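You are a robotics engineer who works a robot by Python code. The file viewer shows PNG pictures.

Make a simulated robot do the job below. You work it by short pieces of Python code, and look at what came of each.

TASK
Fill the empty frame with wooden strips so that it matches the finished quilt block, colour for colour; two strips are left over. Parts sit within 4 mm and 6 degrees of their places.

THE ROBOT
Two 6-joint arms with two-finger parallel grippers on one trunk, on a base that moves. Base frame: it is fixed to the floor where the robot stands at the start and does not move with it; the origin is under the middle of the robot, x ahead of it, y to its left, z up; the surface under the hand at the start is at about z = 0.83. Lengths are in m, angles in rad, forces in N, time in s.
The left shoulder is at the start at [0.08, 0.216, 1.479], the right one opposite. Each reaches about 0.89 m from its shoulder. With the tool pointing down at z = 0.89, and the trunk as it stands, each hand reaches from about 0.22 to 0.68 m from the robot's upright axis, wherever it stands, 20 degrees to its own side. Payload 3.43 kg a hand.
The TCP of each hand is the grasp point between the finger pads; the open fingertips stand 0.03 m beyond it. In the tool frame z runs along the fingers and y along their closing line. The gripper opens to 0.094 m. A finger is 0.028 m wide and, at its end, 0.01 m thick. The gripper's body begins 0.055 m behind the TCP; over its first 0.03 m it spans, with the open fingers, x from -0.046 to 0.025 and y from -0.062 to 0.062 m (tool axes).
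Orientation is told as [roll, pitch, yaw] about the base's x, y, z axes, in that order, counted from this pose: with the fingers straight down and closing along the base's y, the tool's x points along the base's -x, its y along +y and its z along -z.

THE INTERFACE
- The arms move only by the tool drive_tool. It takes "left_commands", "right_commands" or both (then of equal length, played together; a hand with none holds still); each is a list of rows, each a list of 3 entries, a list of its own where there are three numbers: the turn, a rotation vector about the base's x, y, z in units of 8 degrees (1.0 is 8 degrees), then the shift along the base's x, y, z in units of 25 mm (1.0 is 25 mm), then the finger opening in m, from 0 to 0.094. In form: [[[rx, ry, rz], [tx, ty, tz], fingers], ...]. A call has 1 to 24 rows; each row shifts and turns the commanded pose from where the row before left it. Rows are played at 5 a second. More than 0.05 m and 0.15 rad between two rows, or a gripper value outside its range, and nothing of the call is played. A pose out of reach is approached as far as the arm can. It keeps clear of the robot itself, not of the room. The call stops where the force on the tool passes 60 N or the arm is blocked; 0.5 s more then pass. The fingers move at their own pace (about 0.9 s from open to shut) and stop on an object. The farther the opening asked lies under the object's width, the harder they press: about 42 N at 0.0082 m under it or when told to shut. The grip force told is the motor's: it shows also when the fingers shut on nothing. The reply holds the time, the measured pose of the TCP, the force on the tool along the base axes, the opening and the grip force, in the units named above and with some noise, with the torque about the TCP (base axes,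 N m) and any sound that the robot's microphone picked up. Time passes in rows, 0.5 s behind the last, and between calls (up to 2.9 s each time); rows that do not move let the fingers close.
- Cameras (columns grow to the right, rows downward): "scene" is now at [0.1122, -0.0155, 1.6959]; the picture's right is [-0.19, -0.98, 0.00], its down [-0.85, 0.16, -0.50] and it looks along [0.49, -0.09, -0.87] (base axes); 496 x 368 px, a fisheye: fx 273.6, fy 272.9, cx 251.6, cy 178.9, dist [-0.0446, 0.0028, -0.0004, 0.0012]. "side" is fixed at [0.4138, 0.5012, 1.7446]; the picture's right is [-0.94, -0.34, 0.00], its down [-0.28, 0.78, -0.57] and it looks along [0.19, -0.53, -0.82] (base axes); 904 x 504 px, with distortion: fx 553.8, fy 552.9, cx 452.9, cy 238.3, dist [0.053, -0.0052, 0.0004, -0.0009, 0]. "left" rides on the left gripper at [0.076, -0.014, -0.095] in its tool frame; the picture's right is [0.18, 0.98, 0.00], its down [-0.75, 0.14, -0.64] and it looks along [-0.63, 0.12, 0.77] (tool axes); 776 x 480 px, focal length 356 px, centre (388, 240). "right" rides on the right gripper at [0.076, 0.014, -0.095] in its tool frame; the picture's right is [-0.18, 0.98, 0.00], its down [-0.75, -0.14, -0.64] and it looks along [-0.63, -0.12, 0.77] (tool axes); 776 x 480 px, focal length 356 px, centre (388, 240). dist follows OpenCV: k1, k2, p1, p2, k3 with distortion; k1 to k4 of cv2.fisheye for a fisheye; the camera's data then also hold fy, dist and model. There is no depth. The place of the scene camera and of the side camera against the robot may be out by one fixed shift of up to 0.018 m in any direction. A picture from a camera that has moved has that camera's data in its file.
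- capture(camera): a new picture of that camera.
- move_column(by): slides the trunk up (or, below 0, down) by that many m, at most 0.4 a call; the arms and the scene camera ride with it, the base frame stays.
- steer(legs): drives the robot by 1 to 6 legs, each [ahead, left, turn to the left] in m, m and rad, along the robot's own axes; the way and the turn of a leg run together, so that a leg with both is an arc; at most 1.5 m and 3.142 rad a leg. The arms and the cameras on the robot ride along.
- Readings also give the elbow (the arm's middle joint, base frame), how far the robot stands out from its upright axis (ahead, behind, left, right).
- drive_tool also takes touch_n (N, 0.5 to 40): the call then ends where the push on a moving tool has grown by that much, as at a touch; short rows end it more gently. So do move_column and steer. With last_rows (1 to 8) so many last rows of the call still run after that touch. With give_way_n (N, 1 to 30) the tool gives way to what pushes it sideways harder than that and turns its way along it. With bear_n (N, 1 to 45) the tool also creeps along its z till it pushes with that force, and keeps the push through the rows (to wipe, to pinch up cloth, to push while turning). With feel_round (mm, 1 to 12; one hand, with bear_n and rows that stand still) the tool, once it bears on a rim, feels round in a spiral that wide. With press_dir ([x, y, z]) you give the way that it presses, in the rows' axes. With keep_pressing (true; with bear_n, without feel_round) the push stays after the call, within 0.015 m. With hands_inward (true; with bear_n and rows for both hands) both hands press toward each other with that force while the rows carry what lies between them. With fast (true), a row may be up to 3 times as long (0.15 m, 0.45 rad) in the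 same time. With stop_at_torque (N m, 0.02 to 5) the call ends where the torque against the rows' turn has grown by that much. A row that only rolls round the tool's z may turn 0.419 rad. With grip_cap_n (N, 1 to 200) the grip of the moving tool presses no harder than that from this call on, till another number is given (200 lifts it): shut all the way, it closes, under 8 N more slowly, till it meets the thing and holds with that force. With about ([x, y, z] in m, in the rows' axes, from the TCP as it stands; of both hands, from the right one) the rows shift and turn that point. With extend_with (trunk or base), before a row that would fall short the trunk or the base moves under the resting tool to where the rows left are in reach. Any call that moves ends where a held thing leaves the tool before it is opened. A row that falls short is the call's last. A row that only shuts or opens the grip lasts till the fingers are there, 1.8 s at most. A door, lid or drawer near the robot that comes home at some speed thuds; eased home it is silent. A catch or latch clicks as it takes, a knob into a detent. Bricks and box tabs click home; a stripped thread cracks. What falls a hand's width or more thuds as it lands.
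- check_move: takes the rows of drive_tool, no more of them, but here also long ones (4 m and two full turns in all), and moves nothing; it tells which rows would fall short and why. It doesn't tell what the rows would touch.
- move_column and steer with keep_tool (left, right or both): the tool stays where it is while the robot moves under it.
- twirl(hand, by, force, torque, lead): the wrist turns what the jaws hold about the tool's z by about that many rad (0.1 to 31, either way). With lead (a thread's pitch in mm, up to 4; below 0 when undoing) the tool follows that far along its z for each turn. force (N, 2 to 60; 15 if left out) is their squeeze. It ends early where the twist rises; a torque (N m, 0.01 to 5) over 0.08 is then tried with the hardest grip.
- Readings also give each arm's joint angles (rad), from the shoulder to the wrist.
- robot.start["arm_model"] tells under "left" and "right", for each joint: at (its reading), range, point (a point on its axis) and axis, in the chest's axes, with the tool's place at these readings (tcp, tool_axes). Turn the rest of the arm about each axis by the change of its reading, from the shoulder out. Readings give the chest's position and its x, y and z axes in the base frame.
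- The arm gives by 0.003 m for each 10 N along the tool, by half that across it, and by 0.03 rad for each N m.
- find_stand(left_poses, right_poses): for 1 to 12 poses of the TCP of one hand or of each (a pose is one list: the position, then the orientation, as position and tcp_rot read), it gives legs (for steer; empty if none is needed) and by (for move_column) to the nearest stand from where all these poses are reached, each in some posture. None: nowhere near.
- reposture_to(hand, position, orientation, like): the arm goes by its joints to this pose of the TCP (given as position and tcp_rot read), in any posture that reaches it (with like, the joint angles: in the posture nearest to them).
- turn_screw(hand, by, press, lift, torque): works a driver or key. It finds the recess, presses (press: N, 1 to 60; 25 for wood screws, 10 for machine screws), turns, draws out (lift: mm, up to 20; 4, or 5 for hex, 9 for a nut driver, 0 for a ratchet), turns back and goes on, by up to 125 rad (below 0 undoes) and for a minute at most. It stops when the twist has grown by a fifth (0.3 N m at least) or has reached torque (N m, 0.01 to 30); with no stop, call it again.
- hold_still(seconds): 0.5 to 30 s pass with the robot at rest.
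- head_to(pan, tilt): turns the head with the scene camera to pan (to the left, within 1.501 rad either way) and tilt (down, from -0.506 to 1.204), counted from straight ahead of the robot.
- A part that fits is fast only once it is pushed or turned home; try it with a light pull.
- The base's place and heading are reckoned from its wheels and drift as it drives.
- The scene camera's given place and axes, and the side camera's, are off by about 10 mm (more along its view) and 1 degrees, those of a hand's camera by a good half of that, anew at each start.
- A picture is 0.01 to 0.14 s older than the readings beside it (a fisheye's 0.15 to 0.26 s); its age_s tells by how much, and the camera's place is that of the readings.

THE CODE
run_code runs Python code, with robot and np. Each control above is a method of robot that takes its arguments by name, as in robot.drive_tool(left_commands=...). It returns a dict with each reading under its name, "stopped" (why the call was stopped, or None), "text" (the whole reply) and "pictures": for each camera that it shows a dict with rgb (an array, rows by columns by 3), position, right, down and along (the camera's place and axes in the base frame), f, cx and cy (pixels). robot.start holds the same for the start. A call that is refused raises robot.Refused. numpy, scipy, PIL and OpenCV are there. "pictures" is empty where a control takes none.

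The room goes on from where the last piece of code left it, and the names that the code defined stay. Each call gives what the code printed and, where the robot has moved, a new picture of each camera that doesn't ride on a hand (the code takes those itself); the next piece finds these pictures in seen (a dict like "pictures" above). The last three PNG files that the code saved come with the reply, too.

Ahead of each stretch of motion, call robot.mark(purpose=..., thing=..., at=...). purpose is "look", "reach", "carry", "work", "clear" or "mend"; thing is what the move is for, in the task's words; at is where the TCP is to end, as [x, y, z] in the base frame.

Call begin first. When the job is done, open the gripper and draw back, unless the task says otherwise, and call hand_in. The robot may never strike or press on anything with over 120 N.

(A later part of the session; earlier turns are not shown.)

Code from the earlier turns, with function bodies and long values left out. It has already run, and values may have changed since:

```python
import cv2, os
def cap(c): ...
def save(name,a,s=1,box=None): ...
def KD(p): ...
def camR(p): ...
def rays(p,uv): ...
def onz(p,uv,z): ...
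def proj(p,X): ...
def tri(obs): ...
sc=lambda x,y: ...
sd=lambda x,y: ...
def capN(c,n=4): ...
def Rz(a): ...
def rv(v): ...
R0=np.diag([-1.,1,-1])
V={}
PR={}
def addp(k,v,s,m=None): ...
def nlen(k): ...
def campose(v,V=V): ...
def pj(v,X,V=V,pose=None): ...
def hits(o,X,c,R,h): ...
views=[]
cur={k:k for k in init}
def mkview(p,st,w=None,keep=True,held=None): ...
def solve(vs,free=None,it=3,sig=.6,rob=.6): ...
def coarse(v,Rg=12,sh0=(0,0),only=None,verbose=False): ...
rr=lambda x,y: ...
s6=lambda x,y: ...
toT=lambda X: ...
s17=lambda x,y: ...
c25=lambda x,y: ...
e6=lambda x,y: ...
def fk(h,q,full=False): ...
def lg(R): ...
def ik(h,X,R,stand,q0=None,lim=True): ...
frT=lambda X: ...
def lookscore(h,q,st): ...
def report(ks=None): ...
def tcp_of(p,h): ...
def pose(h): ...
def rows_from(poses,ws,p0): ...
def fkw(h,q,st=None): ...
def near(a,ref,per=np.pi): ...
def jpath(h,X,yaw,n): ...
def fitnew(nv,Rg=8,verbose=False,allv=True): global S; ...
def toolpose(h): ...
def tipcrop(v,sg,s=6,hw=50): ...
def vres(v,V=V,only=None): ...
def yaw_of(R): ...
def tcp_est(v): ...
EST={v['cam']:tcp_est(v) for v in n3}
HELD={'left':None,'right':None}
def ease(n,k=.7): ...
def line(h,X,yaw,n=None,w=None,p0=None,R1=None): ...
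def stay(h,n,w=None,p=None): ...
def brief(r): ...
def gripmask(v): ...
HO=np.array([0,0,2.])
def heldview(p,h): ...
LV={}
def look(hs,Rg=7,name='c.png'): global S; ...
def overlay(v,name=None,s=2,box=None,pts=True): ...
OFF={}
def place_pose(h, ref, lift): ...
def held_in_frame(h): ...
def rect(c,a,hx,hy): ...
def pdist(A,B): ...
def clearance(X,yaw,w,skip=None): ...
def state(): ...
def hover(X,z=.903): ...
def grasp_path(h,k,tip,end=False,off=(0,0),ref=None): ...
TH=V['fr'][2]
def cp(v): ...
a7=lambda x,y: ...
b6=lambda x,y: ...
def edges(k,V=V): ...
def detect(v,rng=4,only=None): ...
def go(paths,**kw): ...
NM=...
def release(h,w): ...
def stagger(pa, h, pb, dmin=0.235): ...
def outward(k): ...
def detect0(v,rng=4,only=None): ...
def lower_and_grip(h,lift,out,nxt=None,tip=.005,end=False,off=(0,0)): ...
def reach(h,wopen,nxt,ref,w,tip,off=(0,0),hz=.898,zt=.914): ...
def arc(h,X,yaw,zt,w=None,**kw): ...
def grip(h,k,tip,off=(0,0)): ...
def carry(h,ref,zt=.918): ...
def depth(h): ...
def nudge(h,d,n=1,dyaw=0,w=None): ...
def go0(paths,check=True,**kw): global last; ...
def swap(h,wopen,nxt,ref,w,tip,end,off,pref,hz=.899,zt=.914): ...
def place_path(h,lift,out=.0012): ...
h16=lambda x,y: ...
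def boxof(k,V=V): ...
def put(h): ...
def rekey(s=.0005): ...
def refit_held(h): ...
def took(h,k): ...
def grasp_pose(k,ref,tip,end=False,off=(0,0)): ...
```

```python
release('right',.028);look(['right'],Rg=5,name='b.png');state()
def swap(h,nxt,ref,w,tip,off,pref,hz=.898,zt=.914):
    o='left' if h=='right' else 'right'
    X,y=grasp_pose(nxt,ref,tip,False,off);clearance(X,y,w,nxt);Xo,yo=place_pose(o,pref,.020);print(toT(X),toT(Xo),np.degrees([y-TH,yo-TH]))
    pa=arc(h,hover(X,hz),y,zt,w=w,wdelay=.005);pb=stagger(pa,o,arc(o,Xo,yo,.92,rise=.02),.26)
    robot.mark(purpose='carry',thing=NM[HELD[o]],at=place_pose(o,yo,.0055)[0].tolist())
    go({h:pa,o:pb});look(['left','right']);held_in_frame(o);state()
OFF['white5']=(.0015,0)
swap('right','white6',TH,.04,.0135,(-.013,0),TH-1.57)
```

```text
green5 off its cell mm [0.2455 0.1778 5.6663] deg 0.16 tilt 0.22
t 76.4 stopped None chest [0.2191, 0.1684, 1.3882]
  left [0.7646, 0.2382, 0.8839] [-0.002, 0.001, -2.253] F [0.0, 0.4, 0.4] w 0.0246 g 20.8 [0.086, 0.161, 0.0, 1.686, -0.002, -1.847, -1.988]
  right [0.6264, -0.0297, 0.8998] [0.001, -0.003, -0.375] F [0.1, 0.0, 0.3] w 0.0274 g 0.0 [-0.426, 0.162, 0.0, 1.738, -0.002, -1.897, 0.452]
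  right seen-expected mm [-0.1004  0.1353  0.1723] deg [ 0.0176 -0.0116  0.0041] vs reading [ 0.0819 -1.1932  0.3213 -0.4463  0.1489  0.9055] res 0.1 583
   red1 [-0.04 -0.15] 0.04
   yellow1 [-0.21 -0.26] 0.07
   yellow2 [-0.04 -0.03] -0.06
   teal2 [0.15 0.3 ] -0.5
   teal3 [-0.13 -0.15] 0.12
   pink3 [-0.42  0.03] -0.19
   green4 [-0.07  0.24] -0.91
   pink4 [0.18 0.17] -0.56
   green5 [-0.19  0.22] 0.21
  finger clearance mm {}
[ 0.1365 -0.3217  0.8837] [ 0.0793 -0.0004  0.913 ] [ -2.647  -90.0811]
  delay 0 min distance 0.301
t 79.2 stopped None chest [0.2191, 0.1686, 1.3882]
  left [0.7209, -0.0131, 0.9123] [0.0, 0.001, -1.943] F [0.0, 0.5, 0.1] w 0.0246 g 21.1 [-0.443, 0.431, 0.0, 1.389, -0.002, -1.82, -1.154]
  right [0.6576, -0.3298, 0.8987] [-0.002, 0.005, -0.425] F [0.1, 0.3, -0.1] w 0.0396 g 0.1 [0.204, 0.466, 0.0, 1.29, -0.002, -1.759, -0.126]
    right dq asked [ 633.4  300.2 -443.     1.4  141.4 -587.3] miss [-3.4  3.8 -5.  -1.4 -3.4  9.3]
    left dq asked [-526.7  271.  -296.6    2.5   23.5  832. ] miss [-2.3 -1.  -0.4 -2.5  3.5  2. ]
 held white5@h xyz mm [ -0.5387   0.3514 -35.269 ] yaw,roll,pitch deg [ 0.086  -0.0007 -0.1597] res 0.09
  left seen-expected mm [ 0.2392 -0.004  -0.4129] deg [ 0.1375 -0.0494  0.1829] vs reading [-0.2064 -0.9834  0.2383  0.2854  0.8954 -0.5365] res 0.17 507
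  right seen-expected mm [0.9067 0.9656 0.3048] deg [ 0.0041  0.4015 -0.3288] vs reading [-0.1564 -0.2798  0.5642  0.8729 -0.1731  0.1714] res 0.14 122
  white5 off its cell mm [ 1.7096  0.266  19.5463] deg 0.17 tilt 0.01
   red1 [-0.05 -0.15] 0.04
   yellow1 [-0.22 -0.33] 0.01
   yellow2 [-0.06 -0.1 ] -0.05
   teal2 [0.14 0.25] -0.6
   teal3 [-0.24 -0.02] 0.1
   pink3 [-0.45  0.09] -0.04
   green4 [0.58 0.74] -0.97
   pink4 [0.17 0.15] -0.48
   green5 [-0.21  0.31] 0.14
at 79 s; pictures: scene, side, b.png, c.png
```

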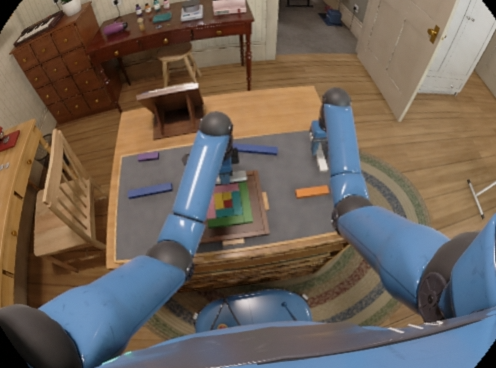

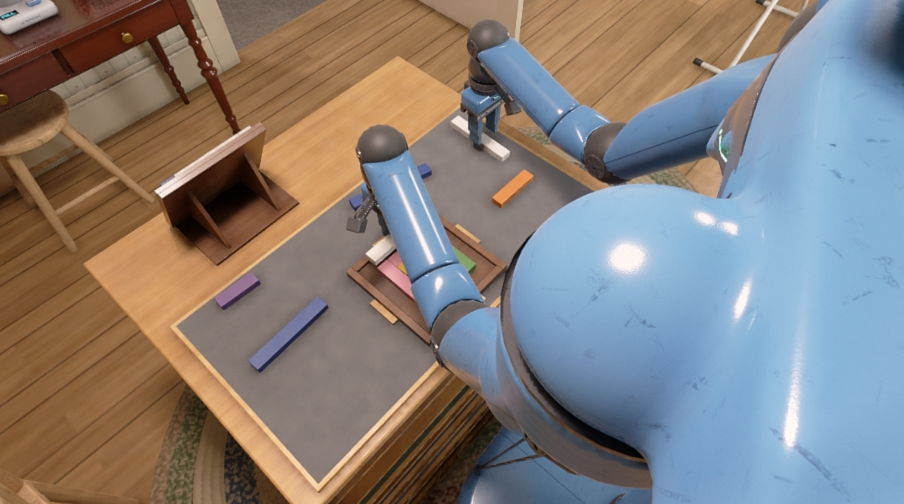

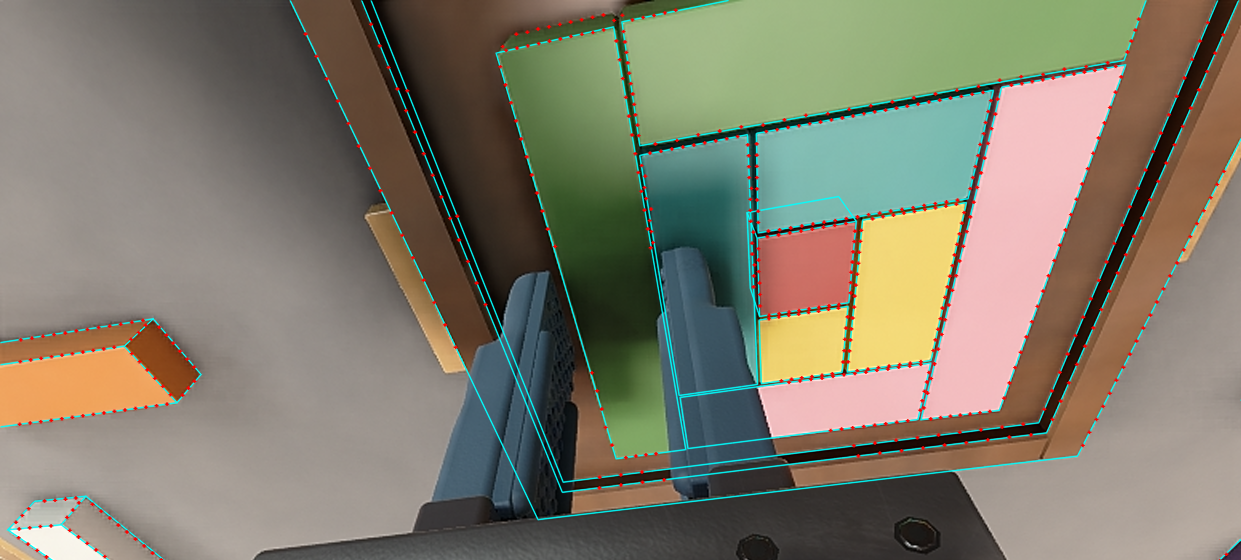

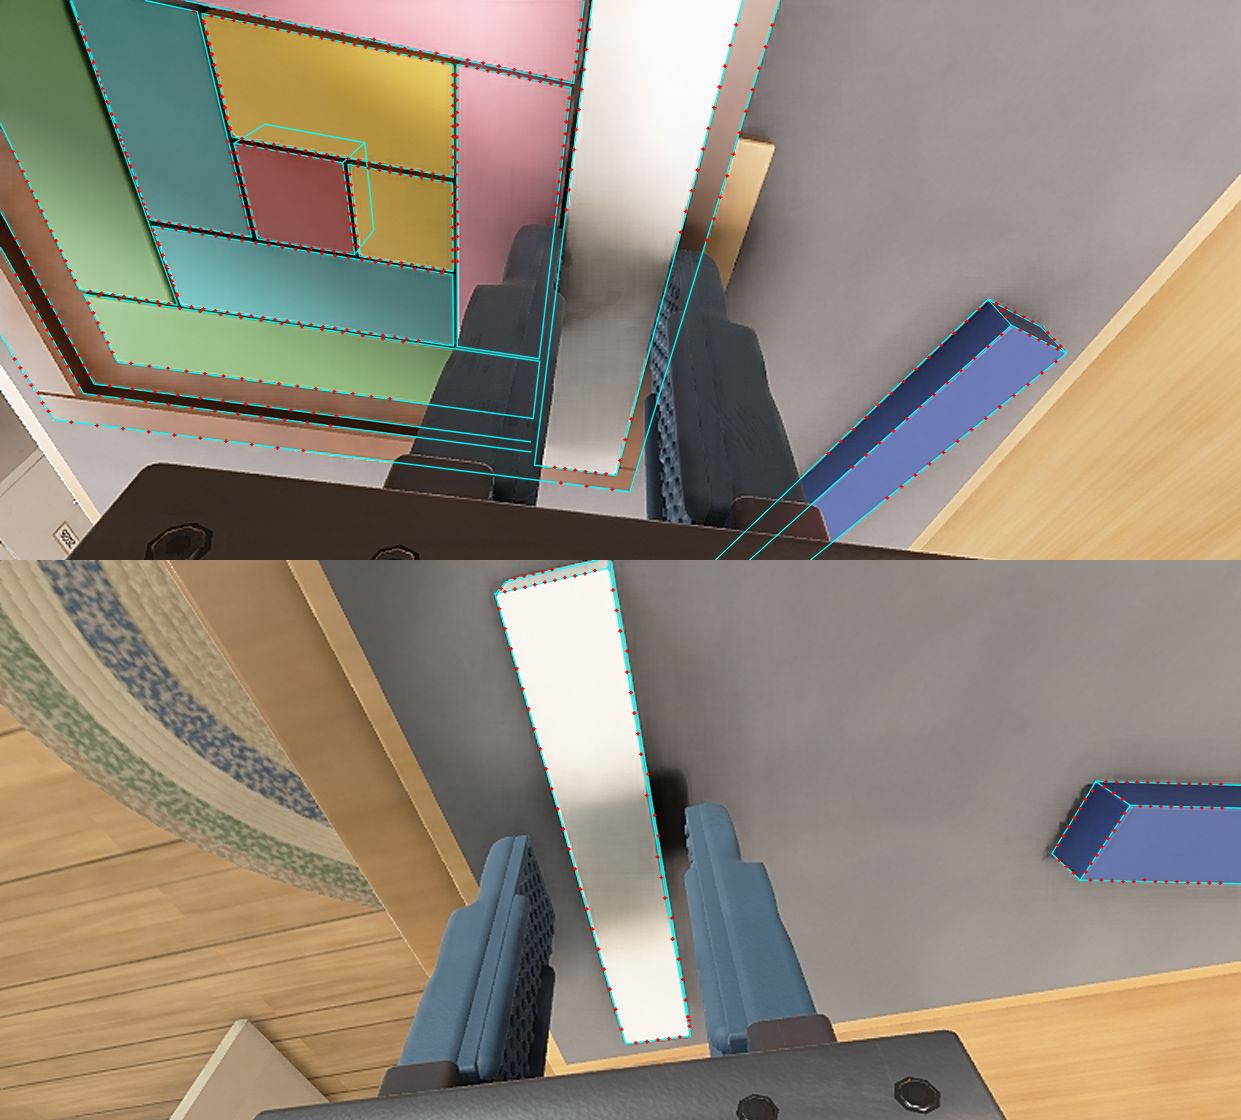

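```python
OFF['white5']=(-.0003,0);rekey()
lower_and_grip('left',depth('left')+.0038,.0018,'white6',.0133,False,(-.014,0));refit_held('right');print(depth('right'))
```

```text
finger clearance mm {}
t 81.3 stopped None chest [0.2192, 0.1683, 1.3882]
  left [0.7195, -0.0112, 0.8997] [0.0, 0.001, -1.943] F [0.2, -0.4, -0.3] w 0.0246 g 20.6 [-0.443, 0.421, 0.0, 1.365, -0.002, -1.785, -1.152]
  right [0.655, -0.3327, 0.8839] [0.002, -0.006, -0.416] F [0.4, 0.8, 0.3] w 0.0247 g 20.9 [0.211, 0.452, 0.0, 1.264, 0.003, -1.712, -0.141]
    left dq asked [ -1.  -10.6 -25.7   2.4  37.5  -1.4] miss [ 1.   0.6  1.7 -2.4 -2.5  3.4]
    right dq asked [  4.3 -10.4 -29.4   3.7  45.8  -9.3] miss [ 2.7 -3.6  3.4  1.3  1.2 -5.7]
 held white5@h xyz mm [ -0.4988   0.3483 -35.2648] yaw,roll,pitch deg [ 0.0994  0.     -0.162 ] res 0.08
 held white6@h xyz mm [ 12.8348  -0.0826 -35.7729] yaw,roll,pitch deg [0.0598 0.0031 0.0034] res 0.07
  left seen-expected mm [-0.2518  0.4088  0.2895] deg [ 0.0698 -0.0593  0.127 ] vs reading [-0.3661 -1.4735  0.6041 -0.2858  0.4575 -1.2327] res 0.09 470
  right seen-expected mm [-1.7751 -1.6441  0.1012] deg [ 0.1317 -0.1866  0.1347] vs reading [-0.417   0.2691  0.3745 -0.4172 -0.0011 -0.4456] res 0.12 44
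  white5 off its cell mm [-0.6638  0.3003  6.2473] deg 0.14 tilt 0.08
   red1 [-0.06 -0.15] 0.03
   yellow1 [-0.31 -0.39] -0.02
   yellow2 [-0.04 -0.18] -0.02
   teal2 [0.71 0.77] -0.29
   teal3 [-0.28 -0.  ] 0.0
   pink3 [-0.24  0.05] -0.31
   green4 [0.71 0.91] -0.74
   pink4 [0.18 0.1 ] -0.05
   green5 [-0.17  0.31] -0.04
 from grasp [ 14.8766   2.0637 -35.8347] 0.11635776796226155
 held white6@h xyz mm [ 15.1827  -0.1841 -35.8122] yaw,roll,pitch deg [0.06   0.002  0.1368] res 0.23
0.0016966522042563548
at 81 s; pictures: scene, side, c.png
```

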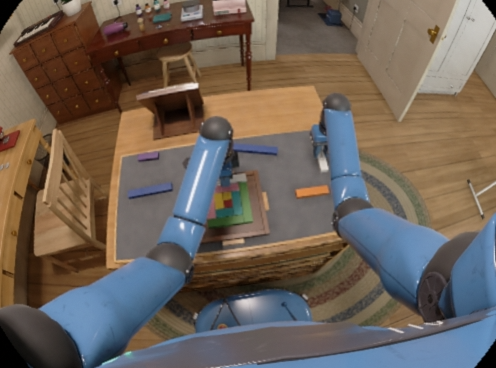

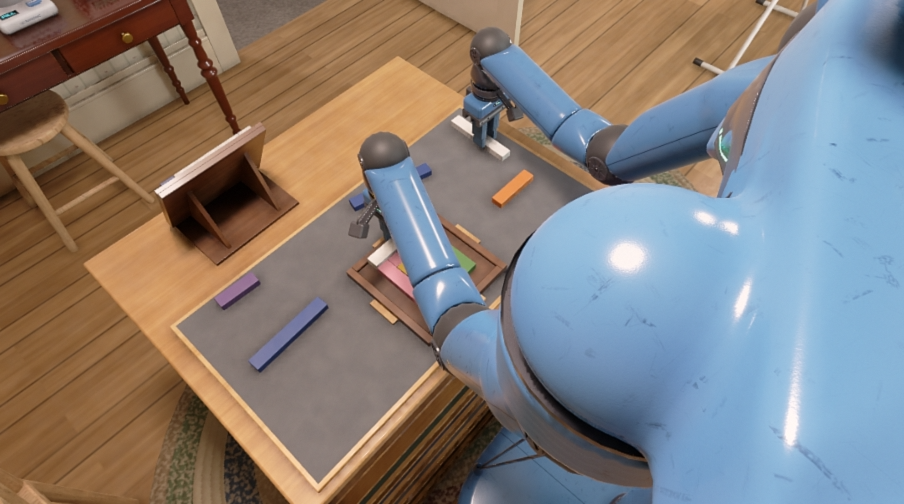

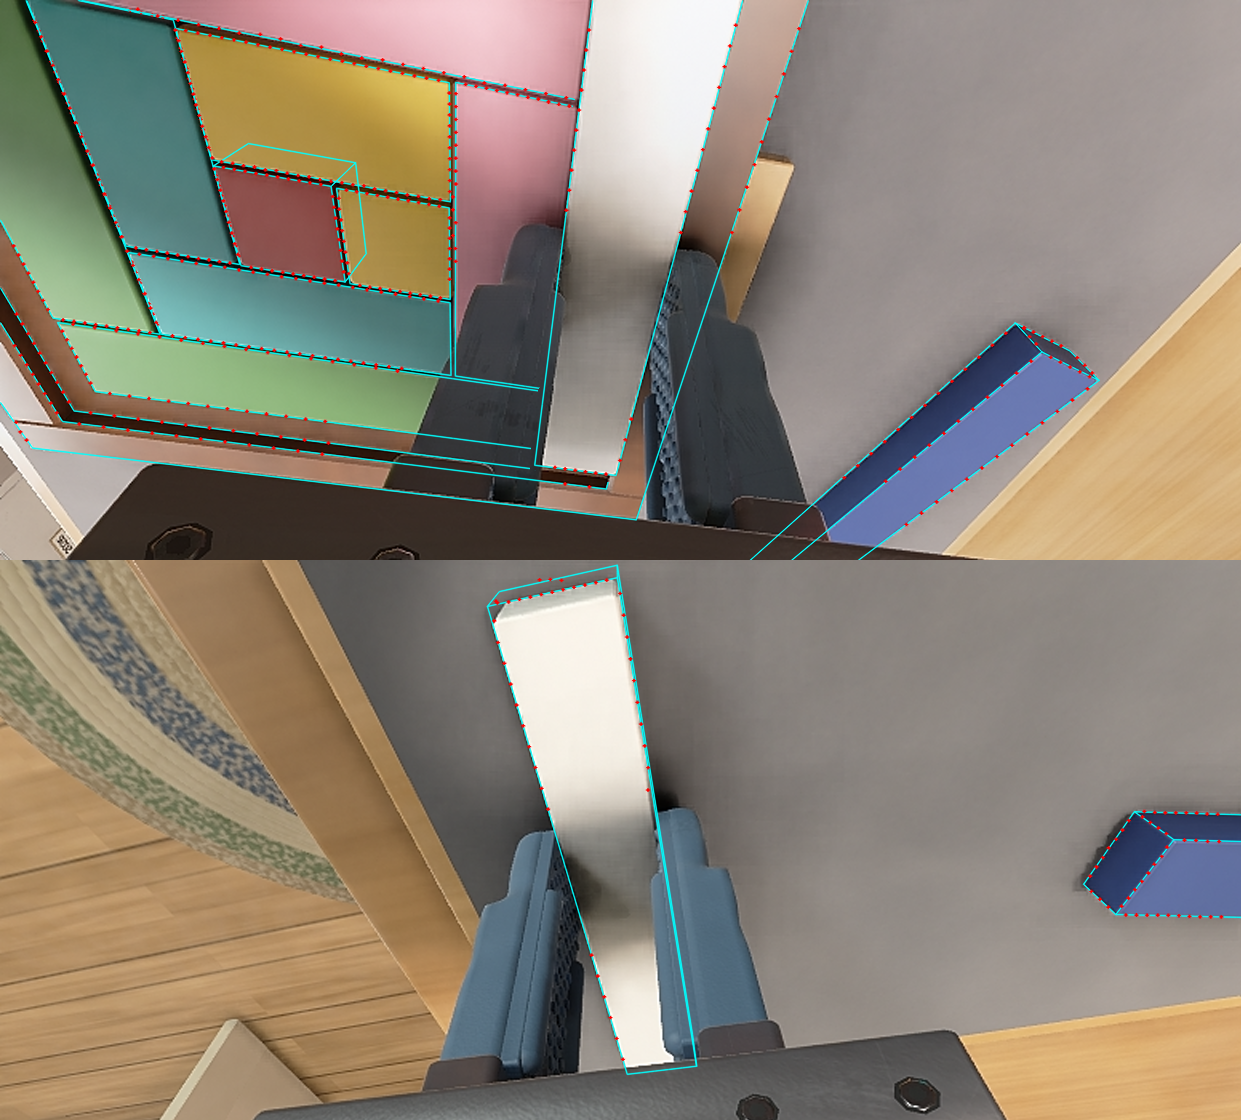

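```python
release('left',.028);look(['left'],Rg=5,name='b.png');state()
save('a.png',capN('side',2)['rgb'],6,(335,185,520,355))
```

```text
white5 off its cell mm [-0.6638  0.3003  6.2473] deg 0.14 tilt 0.08
t 82.1 stopped None chest [0.2191, 0.1683, 1.3882]
  left [0.7199, -0.0111, 0.8994] [-0.002, -0.006, -1.945] F [-0.3, 0.4, 0.0] w 0.0275 g 0.1 [-0.44, 0.419, 0.0, 1.365, 0.007, -1.784, -1.155]
  right [0.655, -0.3326, 0.8839] [0.002, -0.006, -0.416] F [0.7, -0.2, -0.1] w 0.0247 g 21.8 [0.211, 0.452, 0.0, 1.264, 0.003, -1.712, -0.141]
  left seen-expected mm [ 0.4097  0.0525 -0.2922] deg [-0.3683  0.2694 -0.0127] vs reading [-0.5522 -1.2386  0.6626  0.0693  0.499  -0.262 ] res 0.09 520
   red1 [-0.06 -0.15] 0.02
   yellow1 [-0.29 -0.4 ] -0.0
   yellow2 [-0.04 -0.19] -0.02
   teal2 [0.71 0.77] -0.26
   teal3 [-0.31 -0.  ] -0.01
   pink3 [-0.3   0.14] -0.25
   green4 [0.65 0.99] -0.68
   pink4 [-0.38  0.06] -0.03
   green5 [-0.21  0.31] -0.01
   white5 [0.13 0.05] 0.13
at 82 s; pictures: scene, side, b.png, a.png
```

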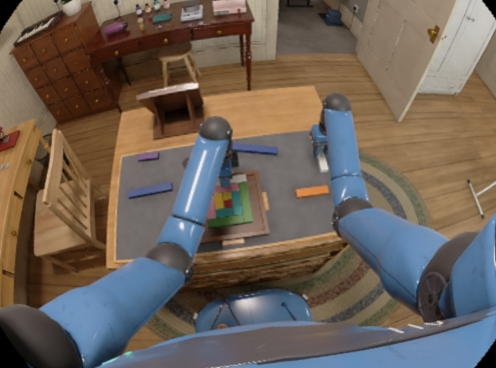

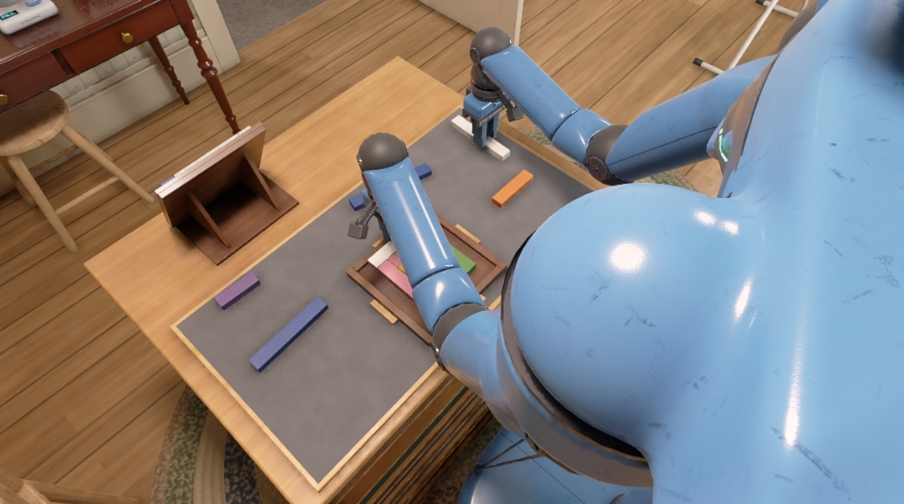

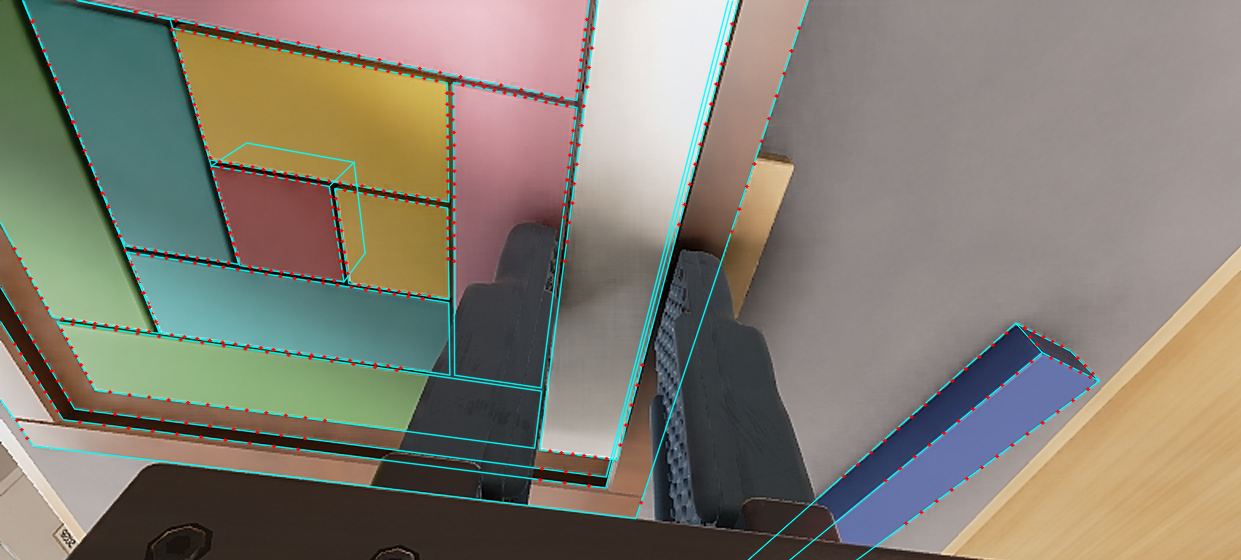

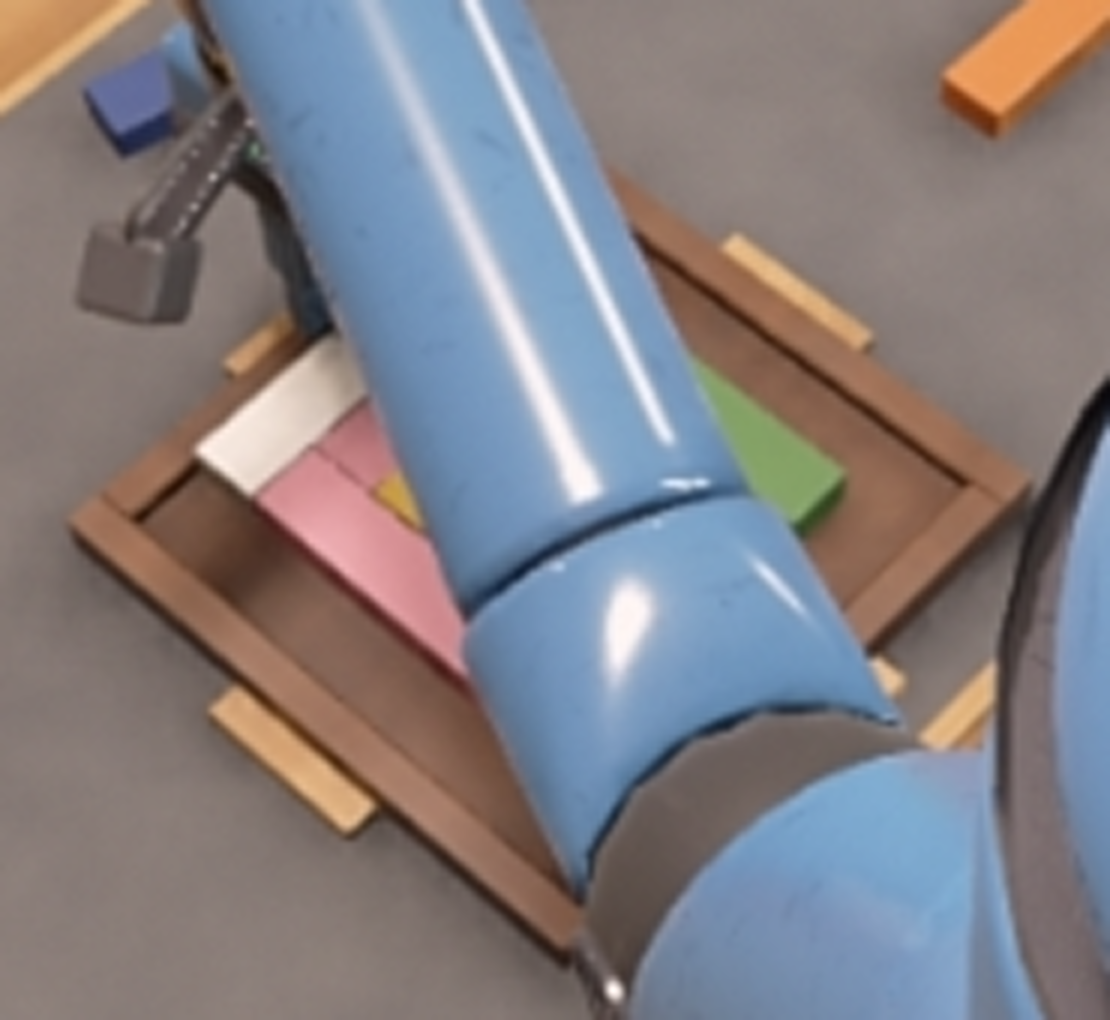

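```python
OFF['white6']=(-.0008,.002)
swap('left','blue6',TH-1.57,.04,.0133,(-.022,0),TH)
```

```text
finger clearance mm {}
[0.0876 0.2715 0.8837] [-0.0028  0.0802  0.9137] [-87.0914  -0.0455]
  delay 0 min distance 0.212
t 85.8 stopped None chest [0.2192, 0.1682, 1.3882]
  left [0.8263, 0.2367, 0.8974] [0.001, -0.001, -1.896] F [-0.2, -0.3, 0.7] w 0.0398 g 0.0 [0.12, 0.337, 0.0, 1.487, 0.0, -1.822, -1.67]
  right [0.6729, 0.0927, 0.9147] [-0.006, -0.003, -0.379] F [0.3, -0.5, -0.5] w 0.0247 g 21.3 [-0.679, 0.368, 0.0, 1.492, -0.005, -1.862, 0.705]
    left dq asked [ 561.2  -80.6  120.1   -6.6  -40.6 -512.6] miss [-1.2 -1.4  1.9 -0.4  2.6 -2.4]
    right dq asked [-890.3  -88.5  232.6   -3.5 -145.6  846.7] miss [ 0.3  4.5 -4.6 -4.5 -4.4 -0.7]
 held white6@h xyz mm [ 15.6377   0.0231 -35.7986] yaw,roll,pitch deg [ 0.2613 -0.0053  0.1513] res 0.32
  left seen-expected mm [-0.6677 -0.0181 -0.5082] deg [ 0.0936 -0.0448 -0.2182] vs reading [-0.3482 -0.285  -0.7392 -0.2891  0.6672  0.0476] res 0.18 153
  right seen-expected mm [0.4793 0.3599 0.2916] deg [-0.2836  0.1741 -0.0832] vs reading [-0.9257  0.8444 -0.4594 -0.1344 -0.006  -0.5526] res 0.09 507
  white6 off its cell mm [-0.0934  2.4735 20.2537] deg 0.12 tilt 0.39
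   red1 [-0.05 -0.15] 0.02
   yellow1 [-0.28 -0.39] 0.01
   yellow2 [-0.04 -0.2 ] 0.01
   teal2 [0.36 0.29] -0.56
   teal3 [-0.25 -0.01] 0.0
   pink3 [-0.33  0.14] -0.24
   green4 [0.17 0.46] -0.84
   pink4 [-0.36 -0.01] -0.06
   green5 [-0.19  0.29] 0.01
   white5 [0.1  0.02] 0.12
at 86 s; pictures: scene, side, c.png
```

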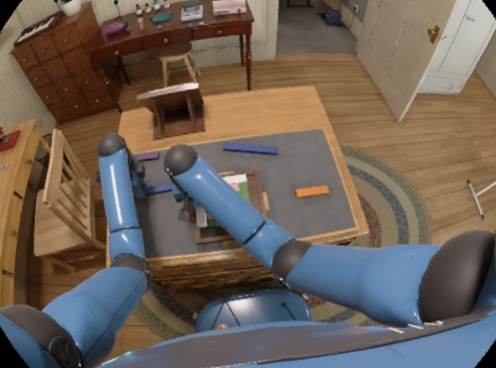

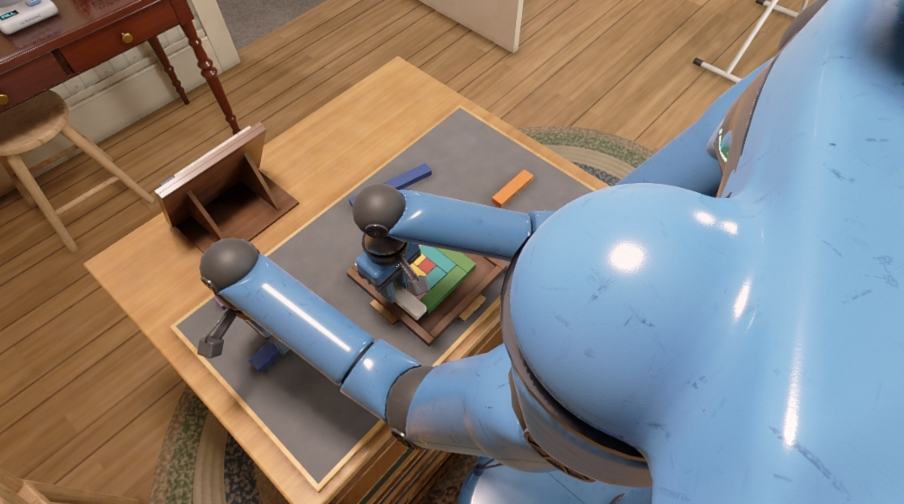

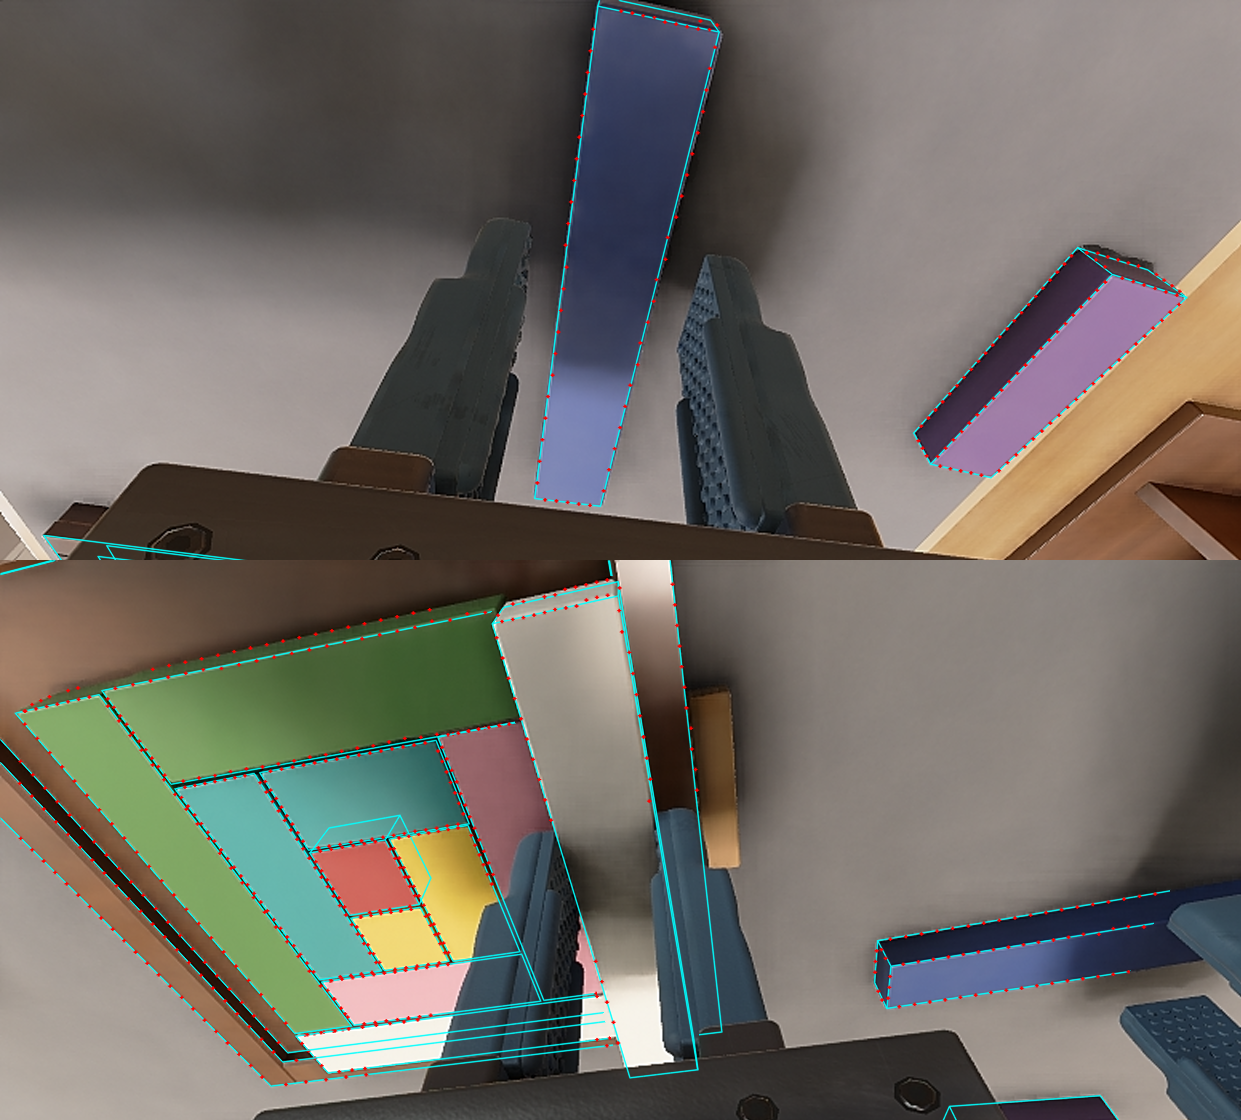

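```python
rv_=[q for q in views if q['cam']=='right' and 'tips' not in q]
a,b=rv_[-2]['p']['rgb'],rv_[-1]['p']['rgb']
save('a.png',np.vstack([np.hstack([a[0:70,295:405],b[0:70,295:405]]),np.hstack([a[255:325,340:450],b[255:325,340:450]])]),6)
vv=mkview(capN('side',3),'st0',keep=False);c,R,hh=boxof('white6@h');x,Rt=EST['right'];Q=Rt@R0.T;A,B=edges('white6@h');A=(A-HO)@Q.T+x;B=(B-HO)@Q.T+x
im=overlay(vv,s=7)
for p_,q_ in zip(A,B): cv2.polylines(im,[(((pj(vv,[p_,q_])+.5)*7-.5)*16).astype(np.int32)],False,(255,0,0),1,cv2.LINE_AA,4)
save('b.png',im[200*7:350*7,335*7:515*7]);print(V['white6@h'])
```

```text
[ 0.0156  0.      0.0046  1.9642 -0.0001  0.0026  0.0004]
at 86 s; pictures: a.png, b.png
```

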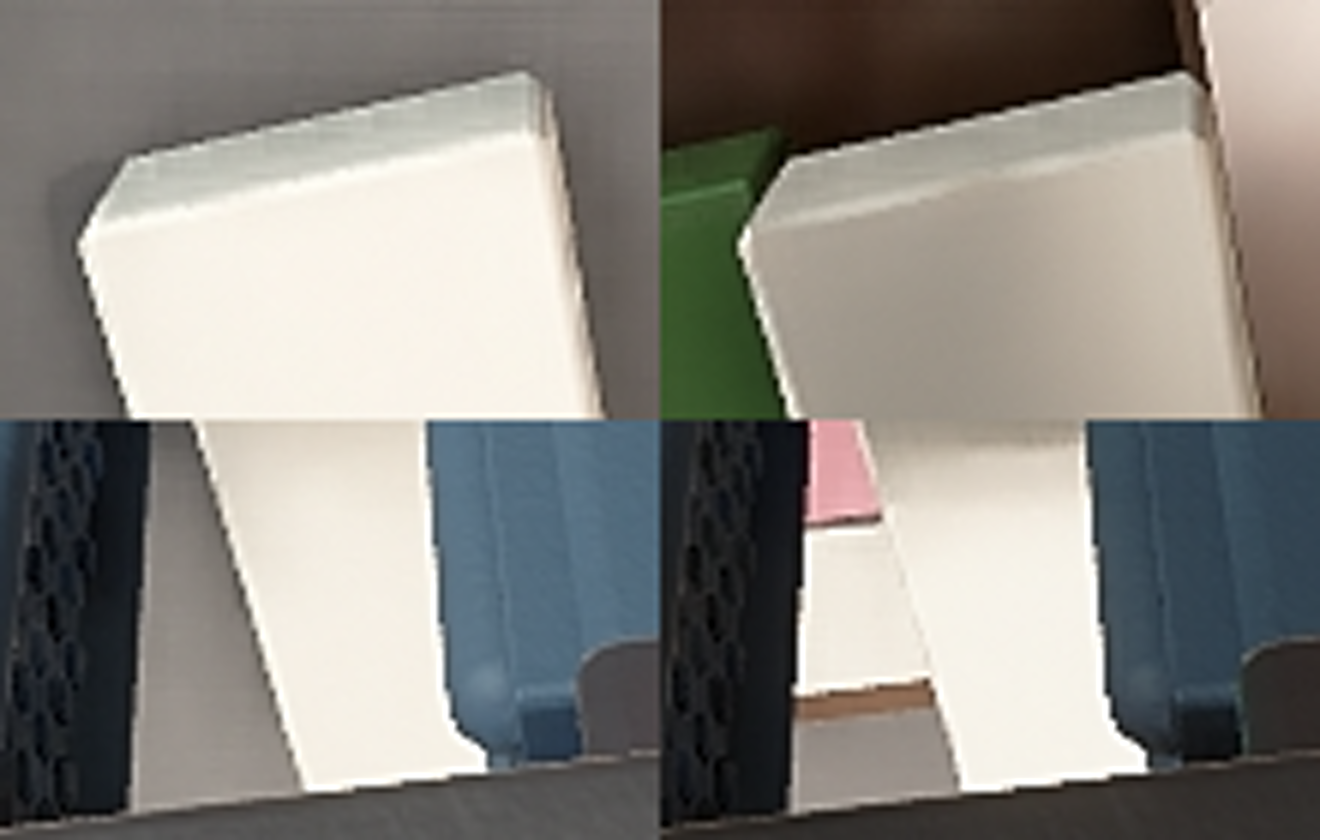

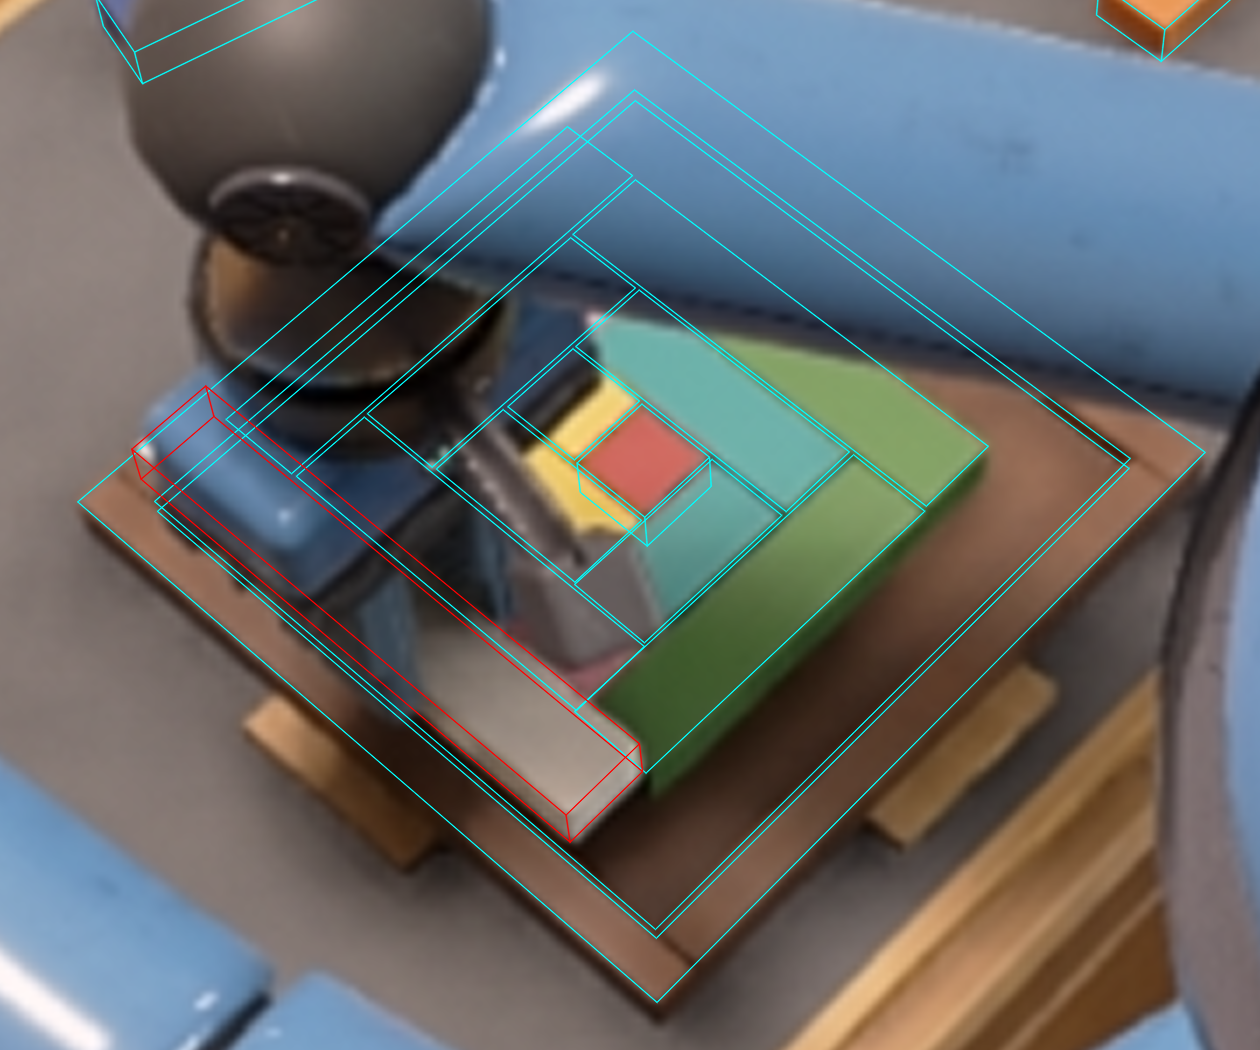

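```python
V['white6@h'][:3]=[.0152,-.0002,.003];PR['white6@h']=(V['white6@h'].copy(),np.array([.0001,.0001,.001,.00015,.002,.0015,.0002]))
OFF['white6']=(-.0004,-.0003);rekey()
lower_and_grip('right',depth('right')+.004,(-.0005,.0022),'blue6',.0133,False,(-.023,0));refit_held('left');print(depth('left'))
```

```text
finger clearance mm {}
t 87.9 stopped None chest [0.2193, 0.1685, 1.3882]
  left [0.8283, 0.2387, 0.8857] [-0.001, -0.001, -1.896] F [-0.4, 0.7, -0.9] w 0.0245 g 20.8 [0.124, 0.335, 0.0, 1.45, 0.0, -1.784, -1.672]
  right [0.6748, 0.0899, 0.8991] [0.005, 0.0, -0.377] F [-0.7, -0.8, -0.8] w 0.0247 g 20.0 [-0.67, 0.356, 0.0, 1.466, 0.002, -1.817, 0.7]
    right dq asked [  6.1 -13.9 -25.    3.9  43.4  -4.4] miss [ 2.9  1.9 -1.   3.1  1.6 -0.6]
    left dq asked [  3.2  -2.1 -40.2   1.8  41.9   1.1] miss [ 0.8  0.1  3.2 -1.8 -3.9 -3.1]
 held blue6@h xyz mm [ 23.8823  -0.0465 -35.6727] yaw,roll,pitch deg [-0.1694  0.0089  0.0759] res 0.27
 held white6@h xyz mm [ 15.1709  -0.1316 -35.8307] yaw,roll,pitch deg [ 0.1535 -0.0126  0.1469] res 0.26
  left seen-expected mm [-0.7551  0.9411  1.5629] deg [ 0.0902 -0.0868 -0.1778] vs reading [-0.0053  0.2512  0.7949  1.232   0.1756  0.1307] res 0.15 95
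  right seen-expected mm [ 0.6324 -0.0798  0.0784] deg [ 0.2233 -0.1211  0.0718] vs reading [-0.7065 -0.0314 -0.5965 -0.4562 -0.4508 -0.3602] res 0.08 429
  white6 off its cell mm [0.2273 0.085  5.7133] deg 0.05 tilt 0.27
   red1 [-0.06 -0.16] 0.02
   yellow1 [-0.16 -0.36] 0.0
   yellow2 [ 0.02 -0.39] 0.03
   teal2 [0.25 0.56] -0.51
   teal3 [-0.22 -0.03] 0.0
   pink3 [-0.28 -0.  ] -0.21
   green4 [-0.07  0.23] -0.71
   pink4 [-0.42 -0.19] -0.21
   green5 [-0.19  0.23] 0.02
   white5 [ 0.08 -0.12] 0.08
 from grasp [ 23.716    0.9956 -37.2636] -0.11297121128644382
 held blue6@h xyz mm [ 24.3351   0.0783 -37.2248] yaw,roll,pitch deg [-0.1804  0.0014 -0.0861] res 0.22
0.0002834334657523391
at 88 s; pictures: scene, side, c.png
```

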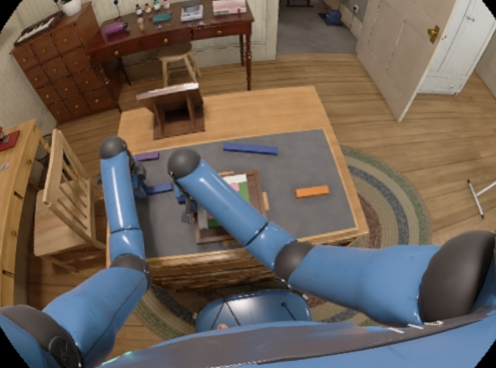

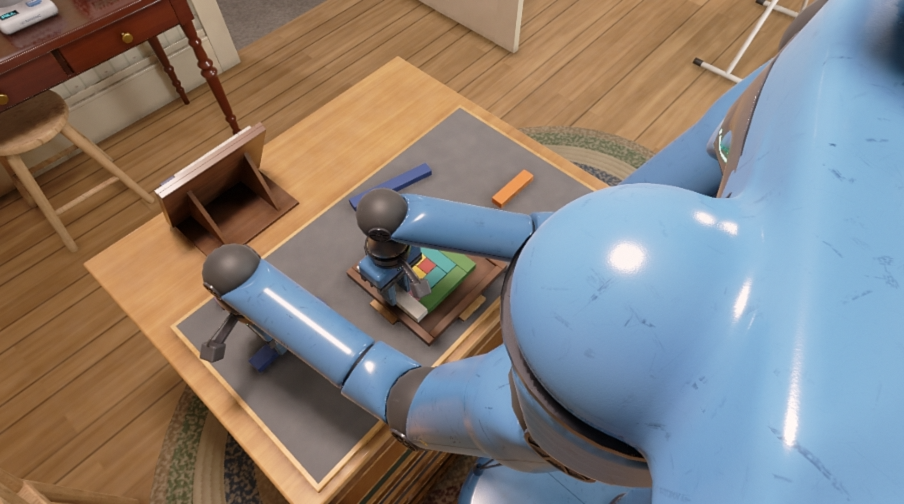

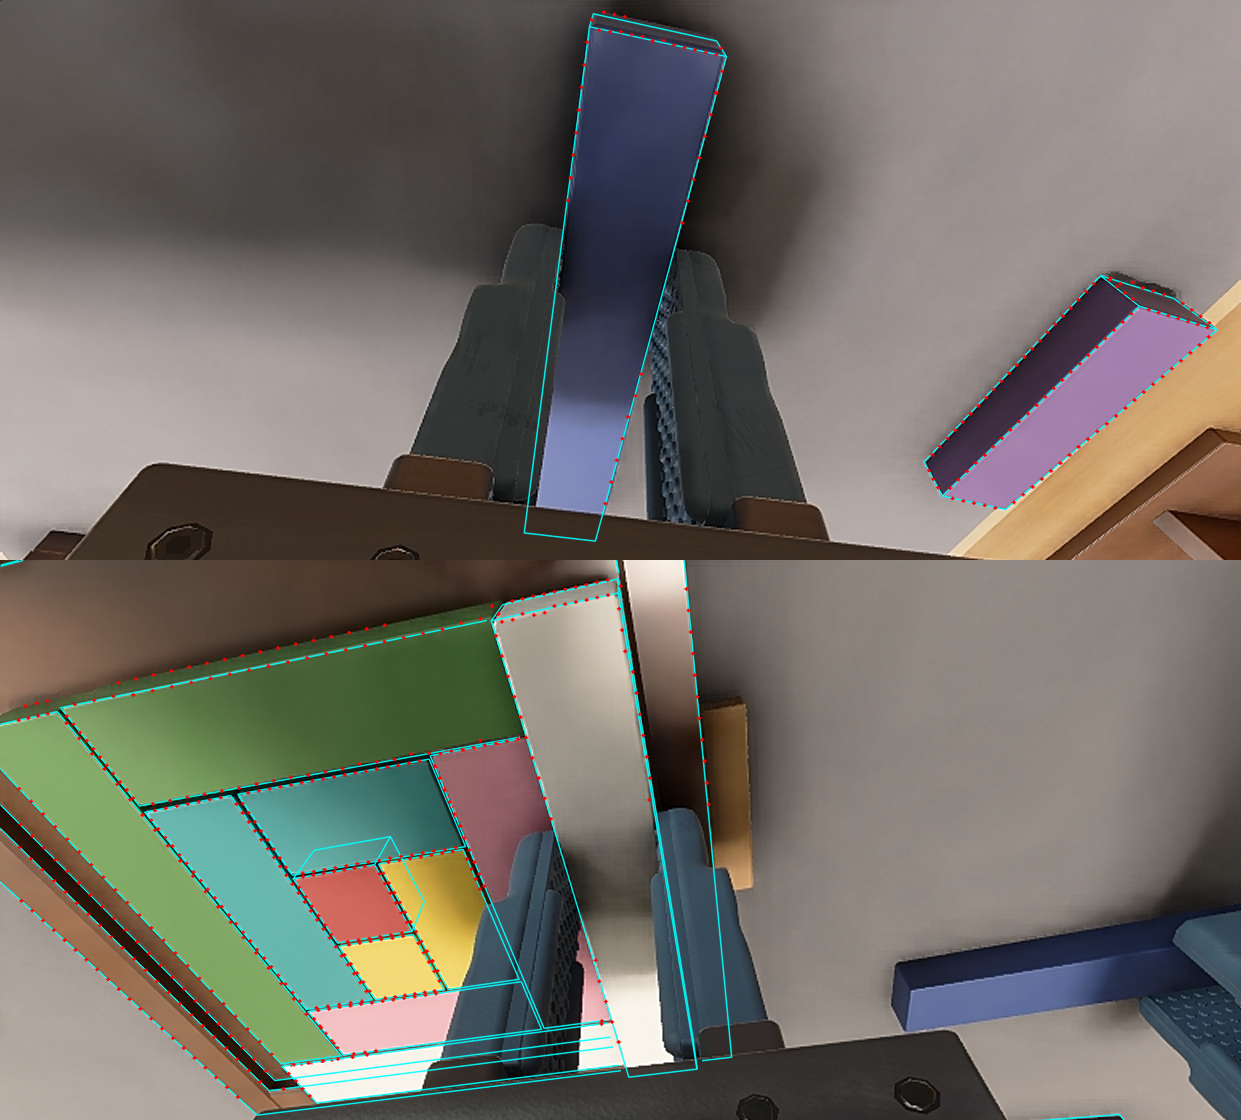

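```python
nudge('right',[-.0005,-.0004,0]);look(['right'],Rg=5);held_in_frame('right');state()
a=LV['right']['p']['rgb'];save('a.png',(255*(a/255.)**.7).astype(np.uint8),8,(656,190,776,330))
```

```text
t 88.2 stopped None chest [0.2192, 0.1685, 1.3882]
  left [0.8283, 0.2387, 0.8857] [-0.001, -0.001, -1.896] F [0.4, 0.1, 0.1] w 0.0245 g 20.9 [0.124, 0.335, 0.0, 1.45, 0.0, -1.784, -1.672]
  right [0.6748, 0.0899, 0.8991] [0.005, 0.0, -0.377] F [1.0, -0.7, -0.6] w 0.0247 g 20.5 [-0.67, 0.356, 0.0, 1.466, 0.002, -1.817, 0.7]
    right dq asked [-0.  -1.8  2.8  0.  -0.9  0. ] miss [ 0.   1.8 -2.8 -0.   0.9 -0. ]
 held white6@h xyz mm [ 15.17    -0.1341 -35.8301] yaw,roll,pitch deg [ 0.1546 -0.0123  0.1472] res 0.26
  right seen-expected mm [0.6501 0.2456 0.0258] deg [-0.0064  0.018   0.0002] vs reading [-0.8604  0.3094 -0.5932 -0.4202 -0.3988 -0.3344] res 0.07 429
  white6 off its cell mm [0.2342 0.1287 5.7193] deg 0.05 tilt 0.26
   red1 [-0.06 -0.16] 0.02
   yellow1 [-0.16 -0.34] 0.01
   yellow2 [ 0.01 -0.38] 0.04
   teal2 [0.21 0.1 ] -0.46
   teal3 [-0.22 -0.03] 0.02
   pink3 [-0.28  0.01] -0.21
   green4 [-0.1   0.19] -0.69
   pink4 [-0.43 -0.21] -0.29
   green5 [-0.19  0.22] 0.04
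   white5 [ 0.08 -0.13] 0.09
at 88 s; pictures: scene, side, c.png, a.png
```

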